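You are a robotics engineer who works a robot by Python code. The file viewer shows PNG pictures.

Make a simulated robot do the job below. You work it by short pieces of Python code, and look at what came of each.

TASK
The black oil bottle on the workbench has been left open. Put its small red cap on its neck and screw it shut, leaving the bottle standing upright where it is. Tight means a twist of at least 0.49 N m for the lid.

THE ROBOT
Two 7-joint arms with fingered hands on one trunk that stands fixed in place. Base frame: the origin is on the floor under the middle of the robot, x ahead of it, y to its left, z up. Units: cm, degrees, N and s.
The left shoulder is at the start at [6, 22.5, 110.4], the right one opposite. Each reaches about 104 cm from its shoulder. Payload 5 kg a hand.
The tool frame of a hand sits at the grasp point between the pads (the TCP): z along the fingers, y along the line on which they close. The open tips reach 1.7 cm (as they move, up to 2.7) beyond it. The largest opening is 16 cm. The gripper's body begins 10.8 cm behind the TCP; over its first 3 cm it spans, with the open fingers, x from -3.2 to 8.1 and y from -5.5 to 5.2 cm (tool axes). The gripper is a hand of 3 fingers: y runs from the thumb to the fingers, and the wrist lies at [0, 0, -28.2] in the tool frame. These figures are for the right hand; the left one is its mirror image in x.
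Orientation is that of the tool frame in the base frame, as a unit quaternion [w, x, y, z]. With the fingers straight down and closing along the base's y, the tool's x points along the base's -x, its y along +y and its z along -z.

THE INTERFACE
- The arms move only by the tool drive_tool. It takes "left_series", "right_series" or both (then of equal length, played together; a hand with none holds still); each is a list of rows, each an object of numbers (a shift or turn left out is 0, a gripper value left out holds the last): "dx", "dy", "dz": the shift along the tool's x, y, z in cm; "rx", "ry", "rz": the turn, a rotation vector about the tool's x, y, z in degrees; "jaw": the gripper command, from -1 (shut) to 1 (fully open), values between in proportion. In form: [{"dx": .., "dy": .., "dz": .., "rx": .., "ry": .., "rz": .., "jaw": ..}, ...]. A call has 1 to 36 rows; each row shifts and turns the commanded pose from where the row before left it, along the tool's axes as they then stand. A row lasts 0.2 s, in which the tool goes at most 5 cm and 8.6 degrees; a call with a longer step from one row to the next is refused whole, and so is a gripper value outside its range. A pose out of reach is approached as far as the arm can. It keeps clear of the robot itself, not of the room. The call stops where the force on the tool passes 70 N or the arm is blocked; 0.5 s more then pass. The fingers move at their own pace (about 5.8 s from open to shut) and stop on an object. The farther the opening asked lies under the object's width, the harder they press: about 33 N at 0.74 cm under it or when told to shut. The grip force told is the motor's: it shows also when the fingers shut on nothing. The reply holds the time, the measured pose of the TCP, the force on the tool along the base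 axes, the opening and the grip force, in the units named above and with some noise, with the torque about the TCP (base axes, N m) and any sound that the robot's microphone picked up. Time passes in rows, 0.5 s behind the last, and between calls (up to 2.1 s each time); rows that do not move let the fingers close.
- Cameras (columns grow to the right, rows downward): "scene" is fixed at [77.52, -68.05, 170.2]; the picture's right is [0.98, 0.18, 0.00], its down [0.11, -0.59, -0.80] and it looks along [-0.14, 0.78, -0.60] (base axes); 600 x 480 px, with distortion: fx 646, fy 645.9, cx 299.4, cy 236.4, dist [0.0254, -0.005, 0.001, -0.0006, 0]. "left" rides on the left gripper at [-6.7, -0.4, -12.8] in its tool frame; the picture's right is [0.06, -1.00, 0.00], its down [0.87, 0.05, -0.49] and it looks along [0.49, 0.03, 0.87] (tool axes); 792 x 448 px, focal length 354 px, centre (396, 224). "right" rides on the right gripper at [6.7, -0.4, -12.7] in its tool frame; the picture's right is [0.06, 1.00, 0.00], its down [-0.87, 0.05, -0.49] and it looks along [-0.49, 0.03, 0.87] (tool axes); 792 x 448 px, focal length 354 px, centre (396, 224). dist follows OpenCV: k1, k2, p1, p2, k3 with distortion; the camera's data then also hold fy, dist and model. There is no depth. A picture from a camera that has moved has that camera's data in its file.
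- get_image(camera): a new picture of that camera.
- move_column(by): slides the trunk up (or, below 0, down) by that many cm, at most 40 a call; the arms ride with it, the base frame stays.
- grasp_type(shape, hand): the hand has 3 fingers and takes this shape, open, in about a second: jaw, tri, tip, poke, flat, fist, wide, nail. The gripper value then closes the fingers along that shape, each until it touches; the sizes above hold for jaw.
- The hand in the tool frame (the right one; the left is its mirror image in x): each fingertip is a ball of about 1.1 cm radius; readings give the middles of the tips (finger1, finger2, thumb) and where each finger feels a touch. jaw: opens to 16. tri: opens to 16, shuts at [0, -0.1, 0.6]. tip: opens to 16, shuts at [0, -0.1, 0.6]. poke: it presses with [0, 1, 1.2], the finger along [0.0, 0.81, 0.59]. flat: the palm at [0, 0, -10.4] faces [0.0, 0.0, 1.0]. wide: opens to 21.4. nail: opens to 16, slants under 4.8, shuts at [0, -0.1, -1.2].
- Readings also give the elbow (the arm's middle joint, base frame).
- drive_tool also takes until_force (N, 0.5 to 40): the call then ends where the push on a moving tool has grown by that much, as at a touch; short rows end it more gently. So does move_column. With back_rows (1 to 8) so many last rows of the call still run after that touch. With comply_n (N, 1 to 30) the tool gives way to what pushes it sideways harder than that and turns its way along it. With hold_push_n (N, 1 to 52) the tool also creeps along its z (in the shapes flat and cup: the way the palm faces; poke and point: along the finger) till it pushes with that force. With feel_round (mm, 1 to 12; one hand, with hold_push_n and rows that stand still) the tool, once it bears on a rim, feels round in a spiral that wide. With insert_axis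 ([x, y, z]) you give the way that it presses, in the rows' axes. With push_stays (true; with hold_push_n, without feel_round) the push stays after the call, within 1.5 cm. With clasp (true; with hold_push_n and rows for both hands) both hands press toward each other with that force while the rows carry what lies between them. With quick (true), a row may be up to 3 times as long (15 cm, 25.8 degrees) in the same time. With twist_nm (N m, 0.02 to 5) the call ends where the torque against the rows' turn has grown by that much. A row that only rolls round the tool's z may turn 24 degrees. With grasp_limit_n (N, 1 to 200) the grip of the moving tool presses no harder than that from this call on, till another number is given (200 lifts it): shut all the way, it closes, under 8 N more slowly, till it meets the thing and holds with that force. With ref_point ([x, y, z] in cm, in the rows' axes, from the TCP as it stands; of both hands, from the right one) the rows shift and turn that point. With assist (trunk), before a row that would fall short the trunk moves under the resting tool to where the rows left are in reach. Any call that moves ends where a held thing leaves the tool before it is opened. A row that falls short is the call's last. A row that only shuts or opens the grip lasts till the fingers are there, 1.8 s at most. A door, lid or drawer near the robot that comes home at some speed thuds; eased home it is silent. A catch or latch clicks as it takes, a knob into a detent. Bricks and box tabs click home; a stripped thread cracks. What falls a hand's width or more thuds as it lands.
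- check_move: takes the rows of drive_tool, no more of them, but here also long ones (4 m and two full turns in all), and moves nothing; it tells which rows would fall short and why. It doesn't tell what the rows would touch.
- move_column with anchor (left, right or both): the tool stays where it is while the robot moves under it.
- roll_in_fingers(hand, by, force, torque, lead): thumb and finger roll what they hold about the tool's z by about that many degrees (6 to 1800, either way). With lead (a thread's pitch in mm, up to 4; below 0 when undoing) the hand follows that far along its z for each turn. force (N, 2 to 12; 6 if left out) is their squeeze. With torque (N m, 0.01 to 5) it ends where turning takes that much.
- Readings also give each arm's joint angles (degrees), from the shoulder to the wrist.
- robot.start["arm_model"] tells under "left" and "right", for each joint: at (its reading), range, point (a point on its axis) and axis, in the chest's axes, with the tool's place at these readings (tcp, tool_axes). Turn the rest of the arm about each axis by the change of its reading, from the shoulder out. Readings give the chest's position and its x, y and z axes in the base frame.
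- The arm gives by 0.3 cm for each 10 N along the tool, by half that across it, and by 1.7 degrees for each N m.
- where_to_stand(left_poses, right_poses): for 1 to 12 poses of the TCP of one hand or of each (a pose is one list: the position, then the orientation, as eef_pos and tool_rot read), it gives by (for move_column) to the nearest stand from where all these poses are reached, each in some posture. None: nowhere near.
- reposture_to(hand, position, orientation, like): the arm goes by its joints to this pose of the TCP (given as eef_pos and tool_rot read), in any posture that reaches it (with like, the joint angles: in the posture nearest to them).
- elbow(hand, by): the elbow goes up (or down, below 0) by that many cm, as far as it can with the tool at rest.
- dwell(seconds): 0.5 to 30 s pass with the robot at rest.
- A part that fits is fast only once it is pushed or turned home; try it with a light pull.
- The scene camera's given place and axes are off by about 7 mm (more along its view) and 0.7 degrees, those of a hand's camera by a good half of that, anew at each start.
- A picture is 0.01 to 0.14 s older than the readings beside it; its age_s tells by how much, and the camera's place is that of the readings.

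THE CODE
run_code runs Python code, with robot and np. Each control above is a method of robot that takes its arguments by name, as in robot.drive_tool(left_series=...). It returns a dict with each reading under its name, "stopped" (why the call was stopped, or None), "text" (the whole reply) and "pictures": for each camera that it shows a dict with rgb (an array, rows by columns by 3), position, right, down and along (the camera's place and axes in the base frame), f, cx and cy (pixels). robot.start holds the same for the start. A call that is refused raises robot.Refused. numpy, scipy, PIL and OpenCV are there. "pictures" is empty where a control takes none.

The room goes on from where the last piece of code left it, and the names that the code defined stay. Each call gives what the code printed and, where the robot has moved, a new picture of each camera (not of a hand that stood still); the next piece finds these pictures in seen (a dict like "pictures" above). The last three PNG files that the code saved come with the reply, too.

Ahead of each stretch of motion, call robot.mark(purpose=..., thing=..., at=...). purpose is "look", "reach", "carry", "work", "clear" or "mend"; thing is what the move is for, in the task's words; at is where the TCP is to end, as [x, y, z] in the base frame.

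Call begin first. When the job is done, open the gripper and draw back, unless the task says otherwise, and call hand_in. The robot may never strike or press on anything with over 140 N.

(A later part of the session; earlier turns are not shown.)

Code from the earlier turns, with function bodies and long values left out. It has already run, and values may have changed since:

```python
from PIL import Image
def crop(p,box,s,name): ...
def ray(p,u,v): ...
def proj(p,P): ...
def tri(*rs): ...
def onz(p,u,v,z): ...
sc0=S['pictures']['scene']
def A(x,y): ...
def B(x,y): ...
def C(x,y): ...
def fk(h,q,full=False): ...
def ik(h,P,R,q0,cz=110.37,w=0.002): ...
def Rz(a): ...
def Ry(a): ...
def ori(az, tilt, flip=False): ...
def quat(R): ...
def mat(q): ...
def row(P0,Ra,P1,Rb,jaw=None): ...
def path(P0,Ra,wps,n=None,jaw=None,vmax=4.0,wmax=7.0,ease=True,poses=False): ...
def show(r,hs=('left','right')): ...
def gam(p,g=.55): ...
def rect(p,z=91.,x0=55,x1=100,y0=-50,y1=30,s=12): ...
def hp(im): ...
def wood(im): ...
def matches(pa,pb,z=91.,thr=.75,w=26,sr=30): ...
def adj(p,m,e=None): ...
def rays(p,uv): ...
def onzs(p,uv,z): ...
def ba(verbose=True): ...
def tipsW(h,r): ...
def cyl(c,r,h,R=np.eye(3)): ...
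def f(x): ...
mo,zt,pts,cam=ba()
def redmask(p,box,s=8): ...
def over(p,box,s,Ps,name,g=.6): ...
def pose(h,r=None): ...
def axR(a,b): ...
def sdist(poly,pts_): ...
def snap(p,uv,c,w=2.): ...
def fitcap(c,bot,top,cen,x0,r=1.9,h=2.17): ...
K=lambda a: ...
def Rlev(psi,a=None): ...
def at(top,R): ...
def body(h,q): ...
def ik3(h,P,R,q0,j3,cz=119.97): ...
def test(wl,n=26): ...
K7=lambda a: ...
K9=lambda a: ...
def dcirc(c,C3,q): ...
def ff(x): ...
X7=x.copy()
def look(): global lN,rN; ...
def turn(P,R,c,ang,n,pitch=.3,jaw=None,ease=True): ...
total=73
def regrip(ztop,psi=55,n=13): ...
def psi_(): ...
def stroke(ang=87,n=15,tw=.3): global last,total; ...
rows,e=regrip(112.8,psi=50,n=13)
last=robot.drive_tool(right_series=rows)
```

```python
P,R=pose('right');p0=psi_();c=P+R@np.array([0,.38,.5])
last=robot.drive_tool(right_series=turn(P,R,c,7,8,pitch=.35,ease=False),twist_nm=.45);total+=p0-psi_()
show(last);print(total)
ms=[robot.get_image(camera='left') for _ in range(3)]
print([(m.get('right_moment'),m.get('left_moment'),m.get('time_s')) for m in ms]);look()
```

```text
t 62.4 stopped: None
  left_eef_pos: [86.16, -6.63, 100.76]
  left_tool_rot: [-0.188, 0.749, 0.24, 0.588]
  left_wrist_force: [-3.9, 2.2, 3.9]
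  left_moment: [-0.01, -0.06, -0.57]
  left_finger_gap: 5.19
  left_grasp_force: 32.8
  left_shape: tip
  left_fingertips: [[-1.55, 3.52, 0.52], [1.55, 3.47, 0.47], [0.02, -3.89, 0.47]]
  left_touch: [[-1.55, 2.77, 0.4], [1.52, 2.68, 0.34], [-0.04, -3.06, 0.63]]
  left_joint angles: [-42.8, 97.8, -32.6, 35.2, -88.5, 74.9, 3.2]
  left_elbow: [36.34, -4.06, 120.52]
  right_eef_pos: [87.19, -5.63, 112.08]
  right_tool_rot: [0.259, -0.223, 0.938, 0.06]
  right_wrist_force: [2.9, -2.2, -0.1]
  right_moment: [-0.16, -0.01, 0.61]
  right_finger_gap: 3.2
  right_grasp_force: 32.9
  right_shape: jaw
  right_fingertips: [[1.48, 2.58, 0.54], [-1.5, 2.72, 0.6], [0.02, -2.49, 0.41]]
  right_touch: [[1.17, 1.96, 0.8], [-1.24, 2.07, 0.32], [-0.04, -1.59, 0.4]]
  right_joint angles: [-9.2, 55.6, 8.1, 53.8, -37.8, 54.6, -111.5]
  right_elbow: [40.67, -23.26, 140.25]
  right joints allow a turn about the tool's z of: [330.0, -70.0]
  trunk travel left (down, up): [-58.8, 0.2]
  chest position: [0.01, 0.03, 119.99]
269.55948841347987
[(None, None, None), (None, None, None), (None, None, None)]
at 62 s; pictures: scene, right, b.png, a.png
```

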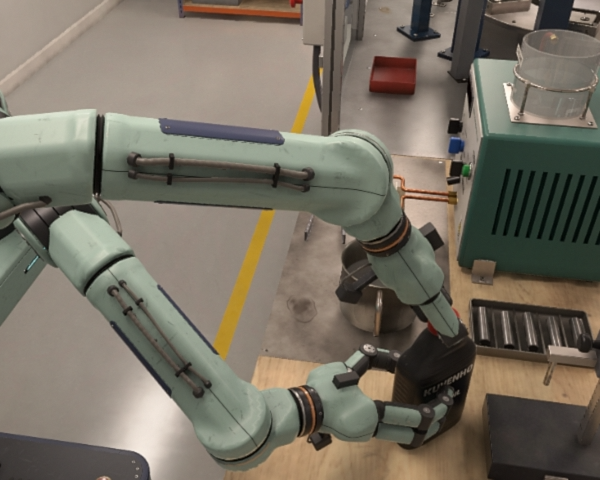

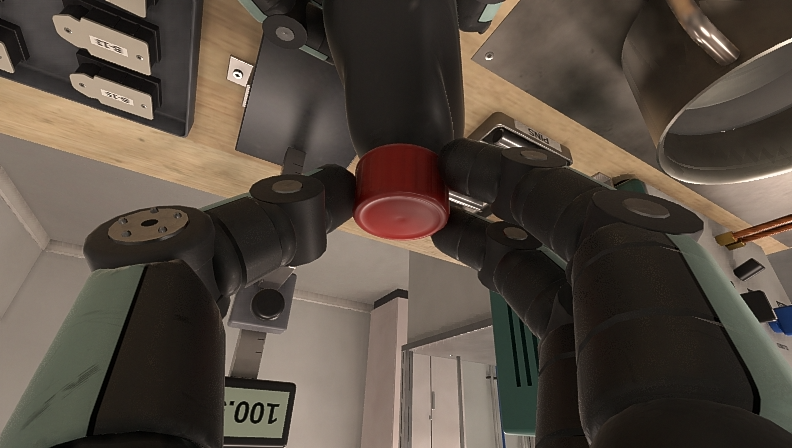

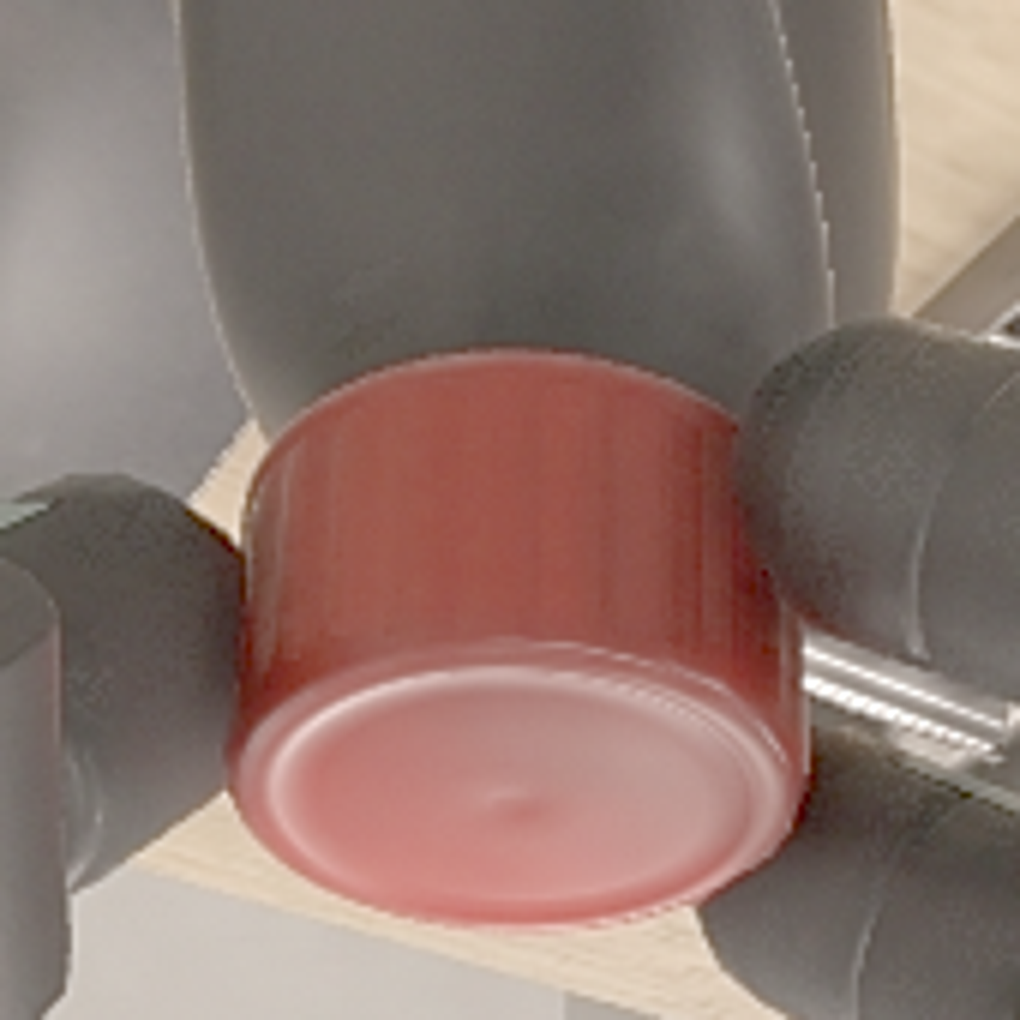

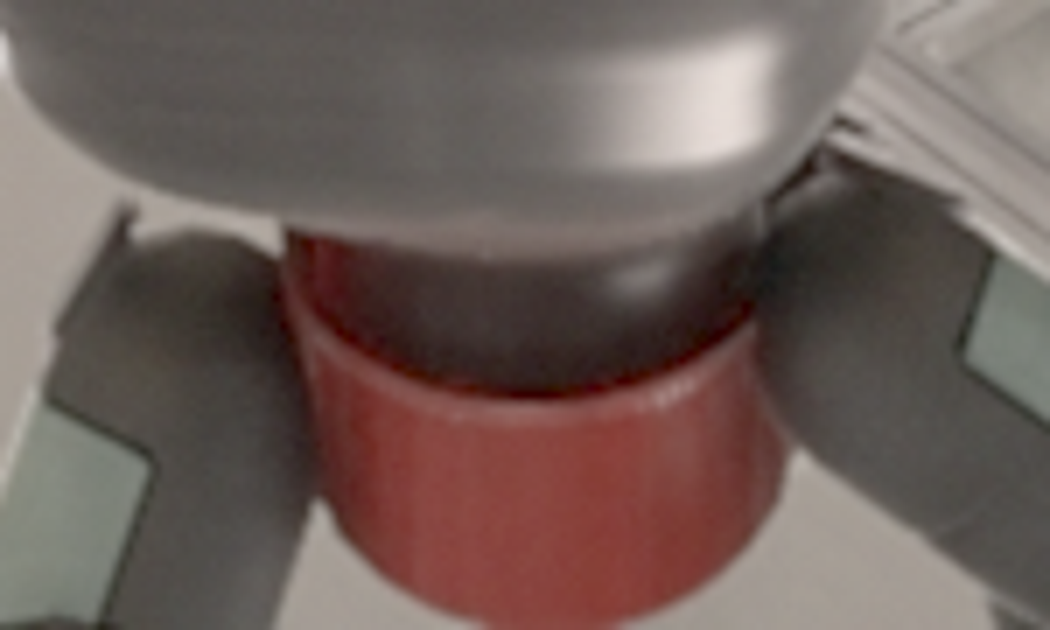

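```python
P,R=pose('right');Pl,Rl=pose('left')
wr2=[(P-5*R[:,2],R),([75,-15,124],ori(24,28))]
wl2=[([81,-8.6,101.5],ori(15,72,True)),([73.5,-4.5,106.5],ori(1,62,True))]
n=14
rr=path(P,R,wr2,n=n);rl=path(Pl,Rl,wl2,n=n)
chk=robot.check_move(left_series=rl,right_series=rr)['text'];print(chk)
PPr,RRr=path(P,R,wr2,n=n,poses=True);PPl,RRl=path(Pl,Rl,wl2,n=n,poses=True)
ql,qr=np.array(last['left_joint angles']),np.array(last['right_joint angles']);ds=[];db=[]
ub=np.array([np.cos(np.radians(39)),np.sin(np.radians(39))]);nb=np.array([-ub[1],ub[0]])
for i in range(n+1):
    ql,el=ik('left',PPl[i],RRl[i],ql,119.97);qr,er=ik('right',PPr[i],RRr[i],qr,119.97)
    a,b=body('left',ql),body('right',qr)
    ds.append((np.linalg.norm(a[:,None,:3]-b[None,:,:3],axis=2)-a[:,None,3]-b[None,:,3]).min())
    T=(PPl[i]+np.array([[1.5,5.9,.6],[-1.5,5.9,.6],[0,-6,.5]])@RRl[i].T)[:,:2]-[87.35,-5.3]
    db.append(np.hypot(np.maximum(abs(T@ub)-5.2,0),np.maximum(abs(T@nb)-2.7,0)).min()-1.1)
print(np.round(ds,1),np.round(db,1),ql)
if chk.startswith('every') and min(ds)>1.5 and min(db)>.7:
    robot.mark(purpose="clear",thing="small red cap",at=[75.,-15.,124.])
    last=robot.drive_tool(right_series=[dict(jaw=-.25)]);print(last['stopped'],last['left_wrist_force'],last['left_moment'])
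    robot.mark(purpose="clear",thing="black oil bottle",at=[73.5,-4.5,106.5])
    rr=path(*pose('right'),wr2,n=n)+[dict(dx=0.)]*7
    rl=[dict(jaw=.22)]*7+path(*pose('left'),wl2,n=n)
    last=robot.drive_tool(left_series=rl,right_series=rr);show(last)
```

```text
every row is in reach
left fingertips at the last pose, as now bent (base frame): [[73.2, -8.1, 104.9], [74.6, -7.9, 107.6], [73.6, -0.7, 106.3]]
right fingertips at the last pose, as now bent (base frame): [[72.7, -12.8, 122.7], [75.2, -11.7, 124.0], [75.9, -17.0, 123.5]]
[ 7.5  8.4  9.4  9.6  9.1  8.7  8.6  8.7  9.3 10.4 10.1  9.6  9.4  9.4
  9.6] [1.9 1.7 1.6 1.5 1.6 1.8 2.  2.3 2.9 3.6 4.4 5.1 5.8 6.2 6.7] [ -54.08   56.34  -30.23  108.28 -139.88   38.48   60.17]
None [-0.5, -0.1, 2.1] [-0.01, -0.01, -0.08]
t 69.1 stopped: None
  left_eef_pos: [73.27, -4.66, 106.42]
  left_tool_rot: [-0.006, 0.857, 0.01, 0.515]
  left_wrist_force: [0.0, 0.3, 0.4]
  left_moment: [-0.02, 0.0, -0.01]
  left_finger_gap: 9.46
  left_grasp_force: 0.0
  left_shape: tip
  left_fingertips: [[-1.52, 5.94, 0.54], [1.48, 5.88, 0.64], [0.01, -5.98, 0.38]]
  left_joint angles: [-56.4, 57.4, -33.0, 108.4, -139.8, 36.8, 63.2]
  left_elbow: [27.7, 2.13, 147.43]
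  right_eef_pos: [74.93, -14.99, 123.87]
  right_tool_rot: [0.238, -0.202, 0.948, 0.052]
  right_wrist_force: [-0.4, -0.6, 0.5]
  right_moment: [-0.04, -0.02, -0.01]
  right_finger_gap: 6.01
  right_grasp_force: 0.0
  right_shape: jaw
  right_fingertips: [[1.47, 4.09, 0.62], [-1.41, 4.03, 0.61], [-0.11, -4.21, 0.49]]
  right_joint angles: [-6.6, 29.6, 7.9, 77.9, -36.8, 59.2, -111.6]
  right_elbow: [28.73, -30.83, 151.96]
  left joints allow a turn about the tool's z of: [280.0, -170.0]
  right joints allow a turn about the tool's z of: [330.0, -70.0]
  trunk travel left (down, up): [-58.8, 0.2]
  chest position: [0.04, 0.04, 119.99]
at 69 s; pictures: scene, right, left
```

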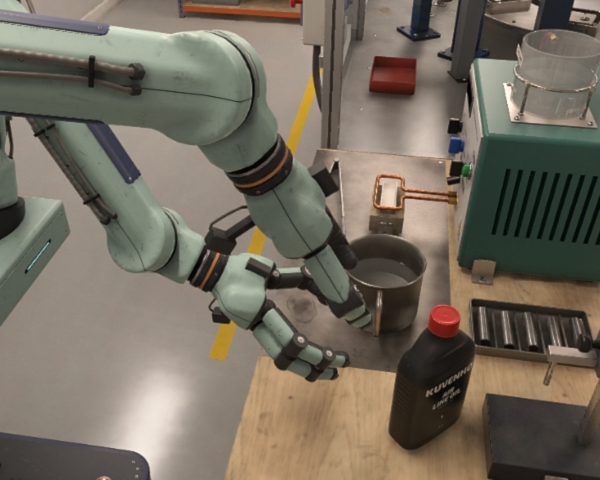

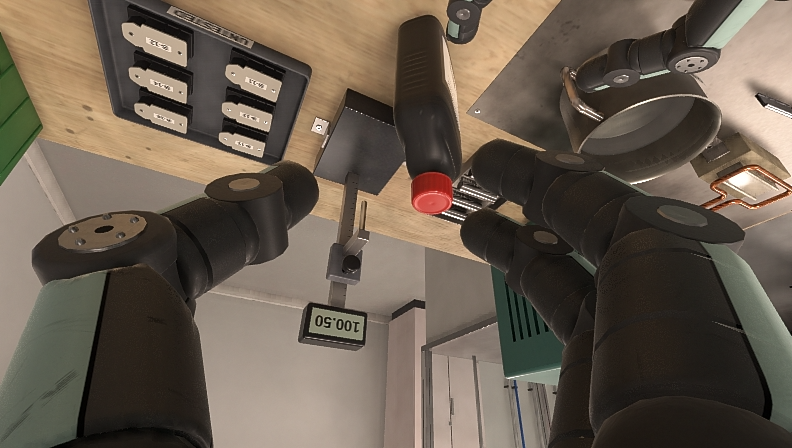

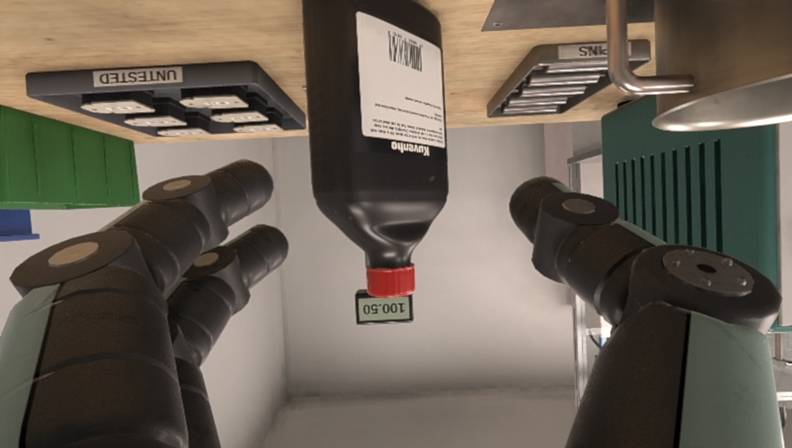

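```python
box=(370,290,500,465)
Image.fromarray(np.hstack([np.asarray(Image.fromarray(np.asarray(p['rgb']).astype('uint8')).crop(box).resize((650,875),Image.BICUBIC)) for p in (sc0,seen['scene'])])).save('a.png')
over(adj(seen['left'],mo['l']+X7[8:14]),(340,220,440,320),9,cyl(np.array([87.35,-5.3,112.85]),1.9,2.14)[::3],'b.png')
crop(gam(seen['right']),(390,140,475,225),9,'c.png')
```

```text
at 69 s; pictures: a.png, b.png, c.png
```

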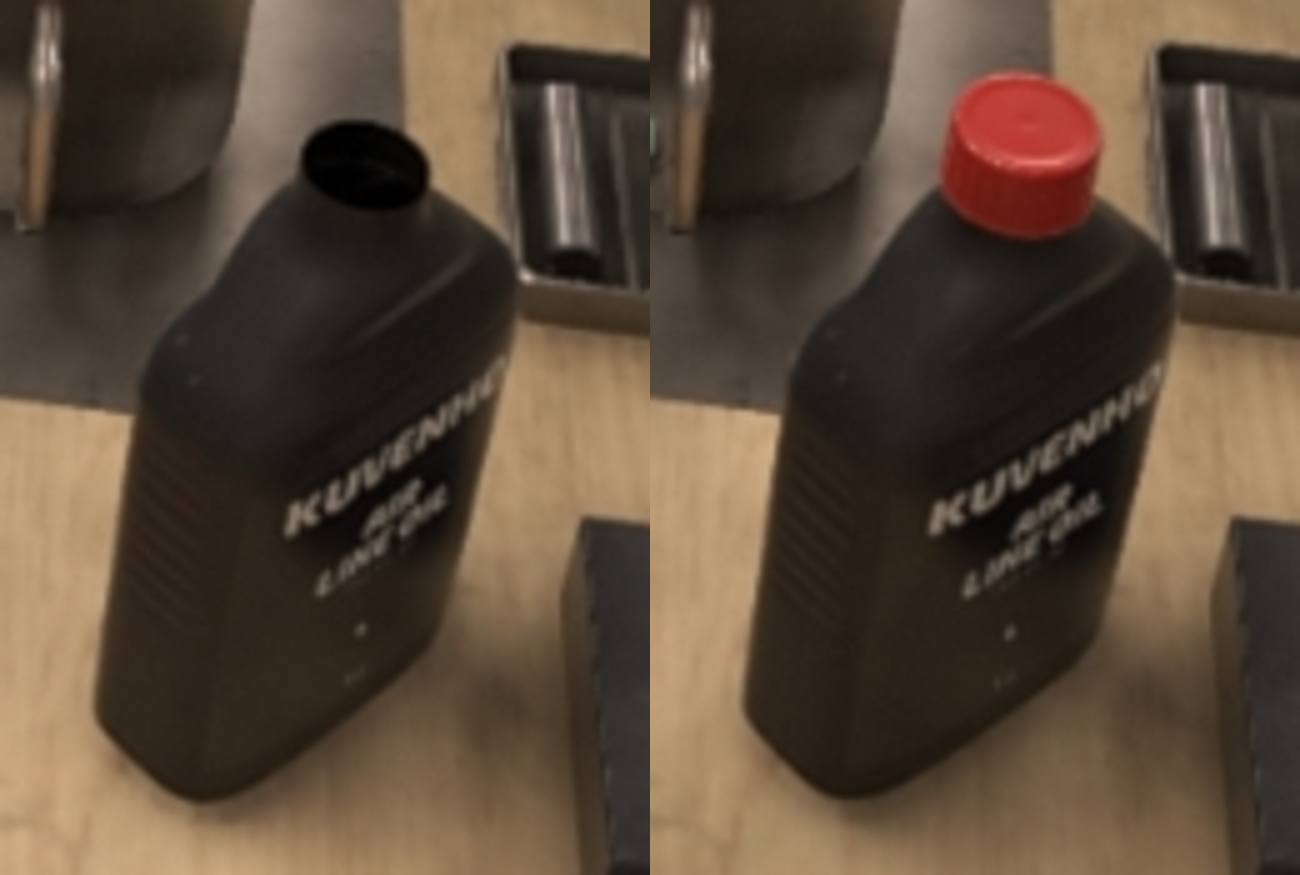

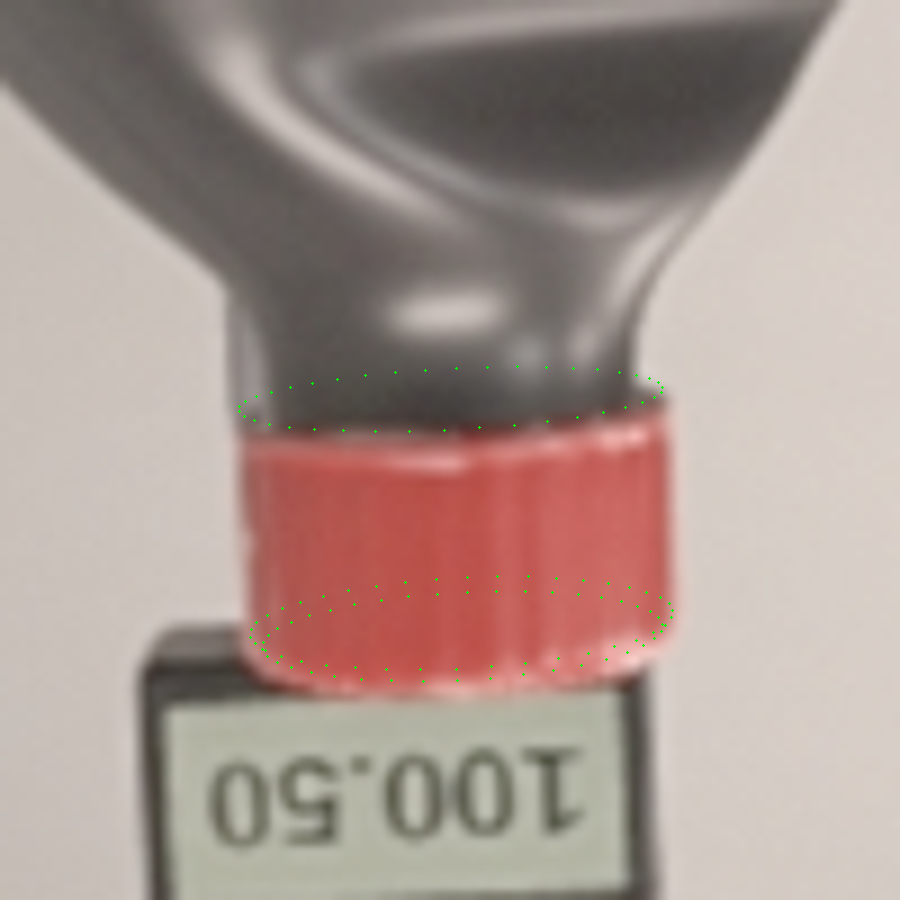

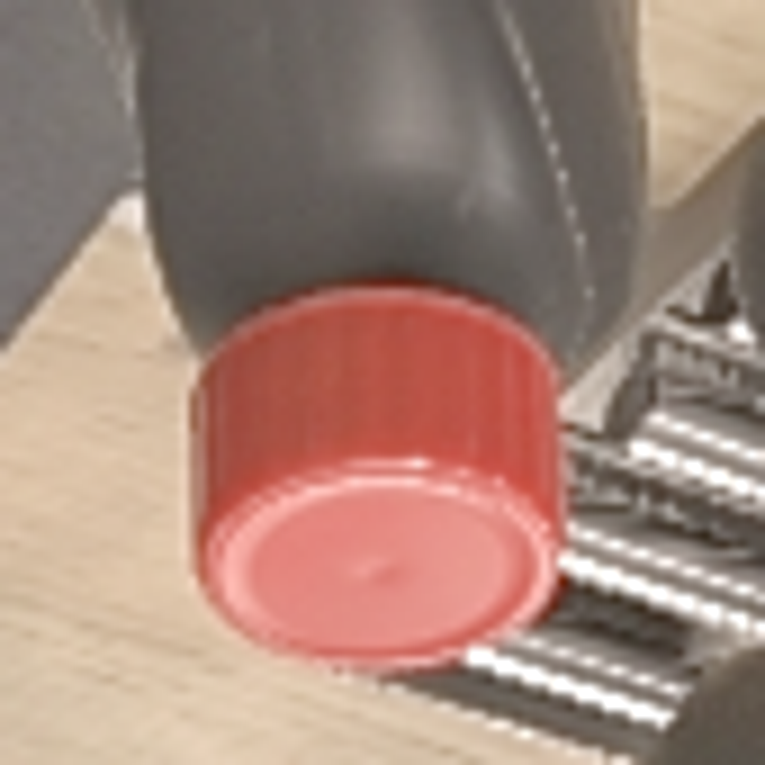

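Request:
hand_in()

```text
Handed in.
```

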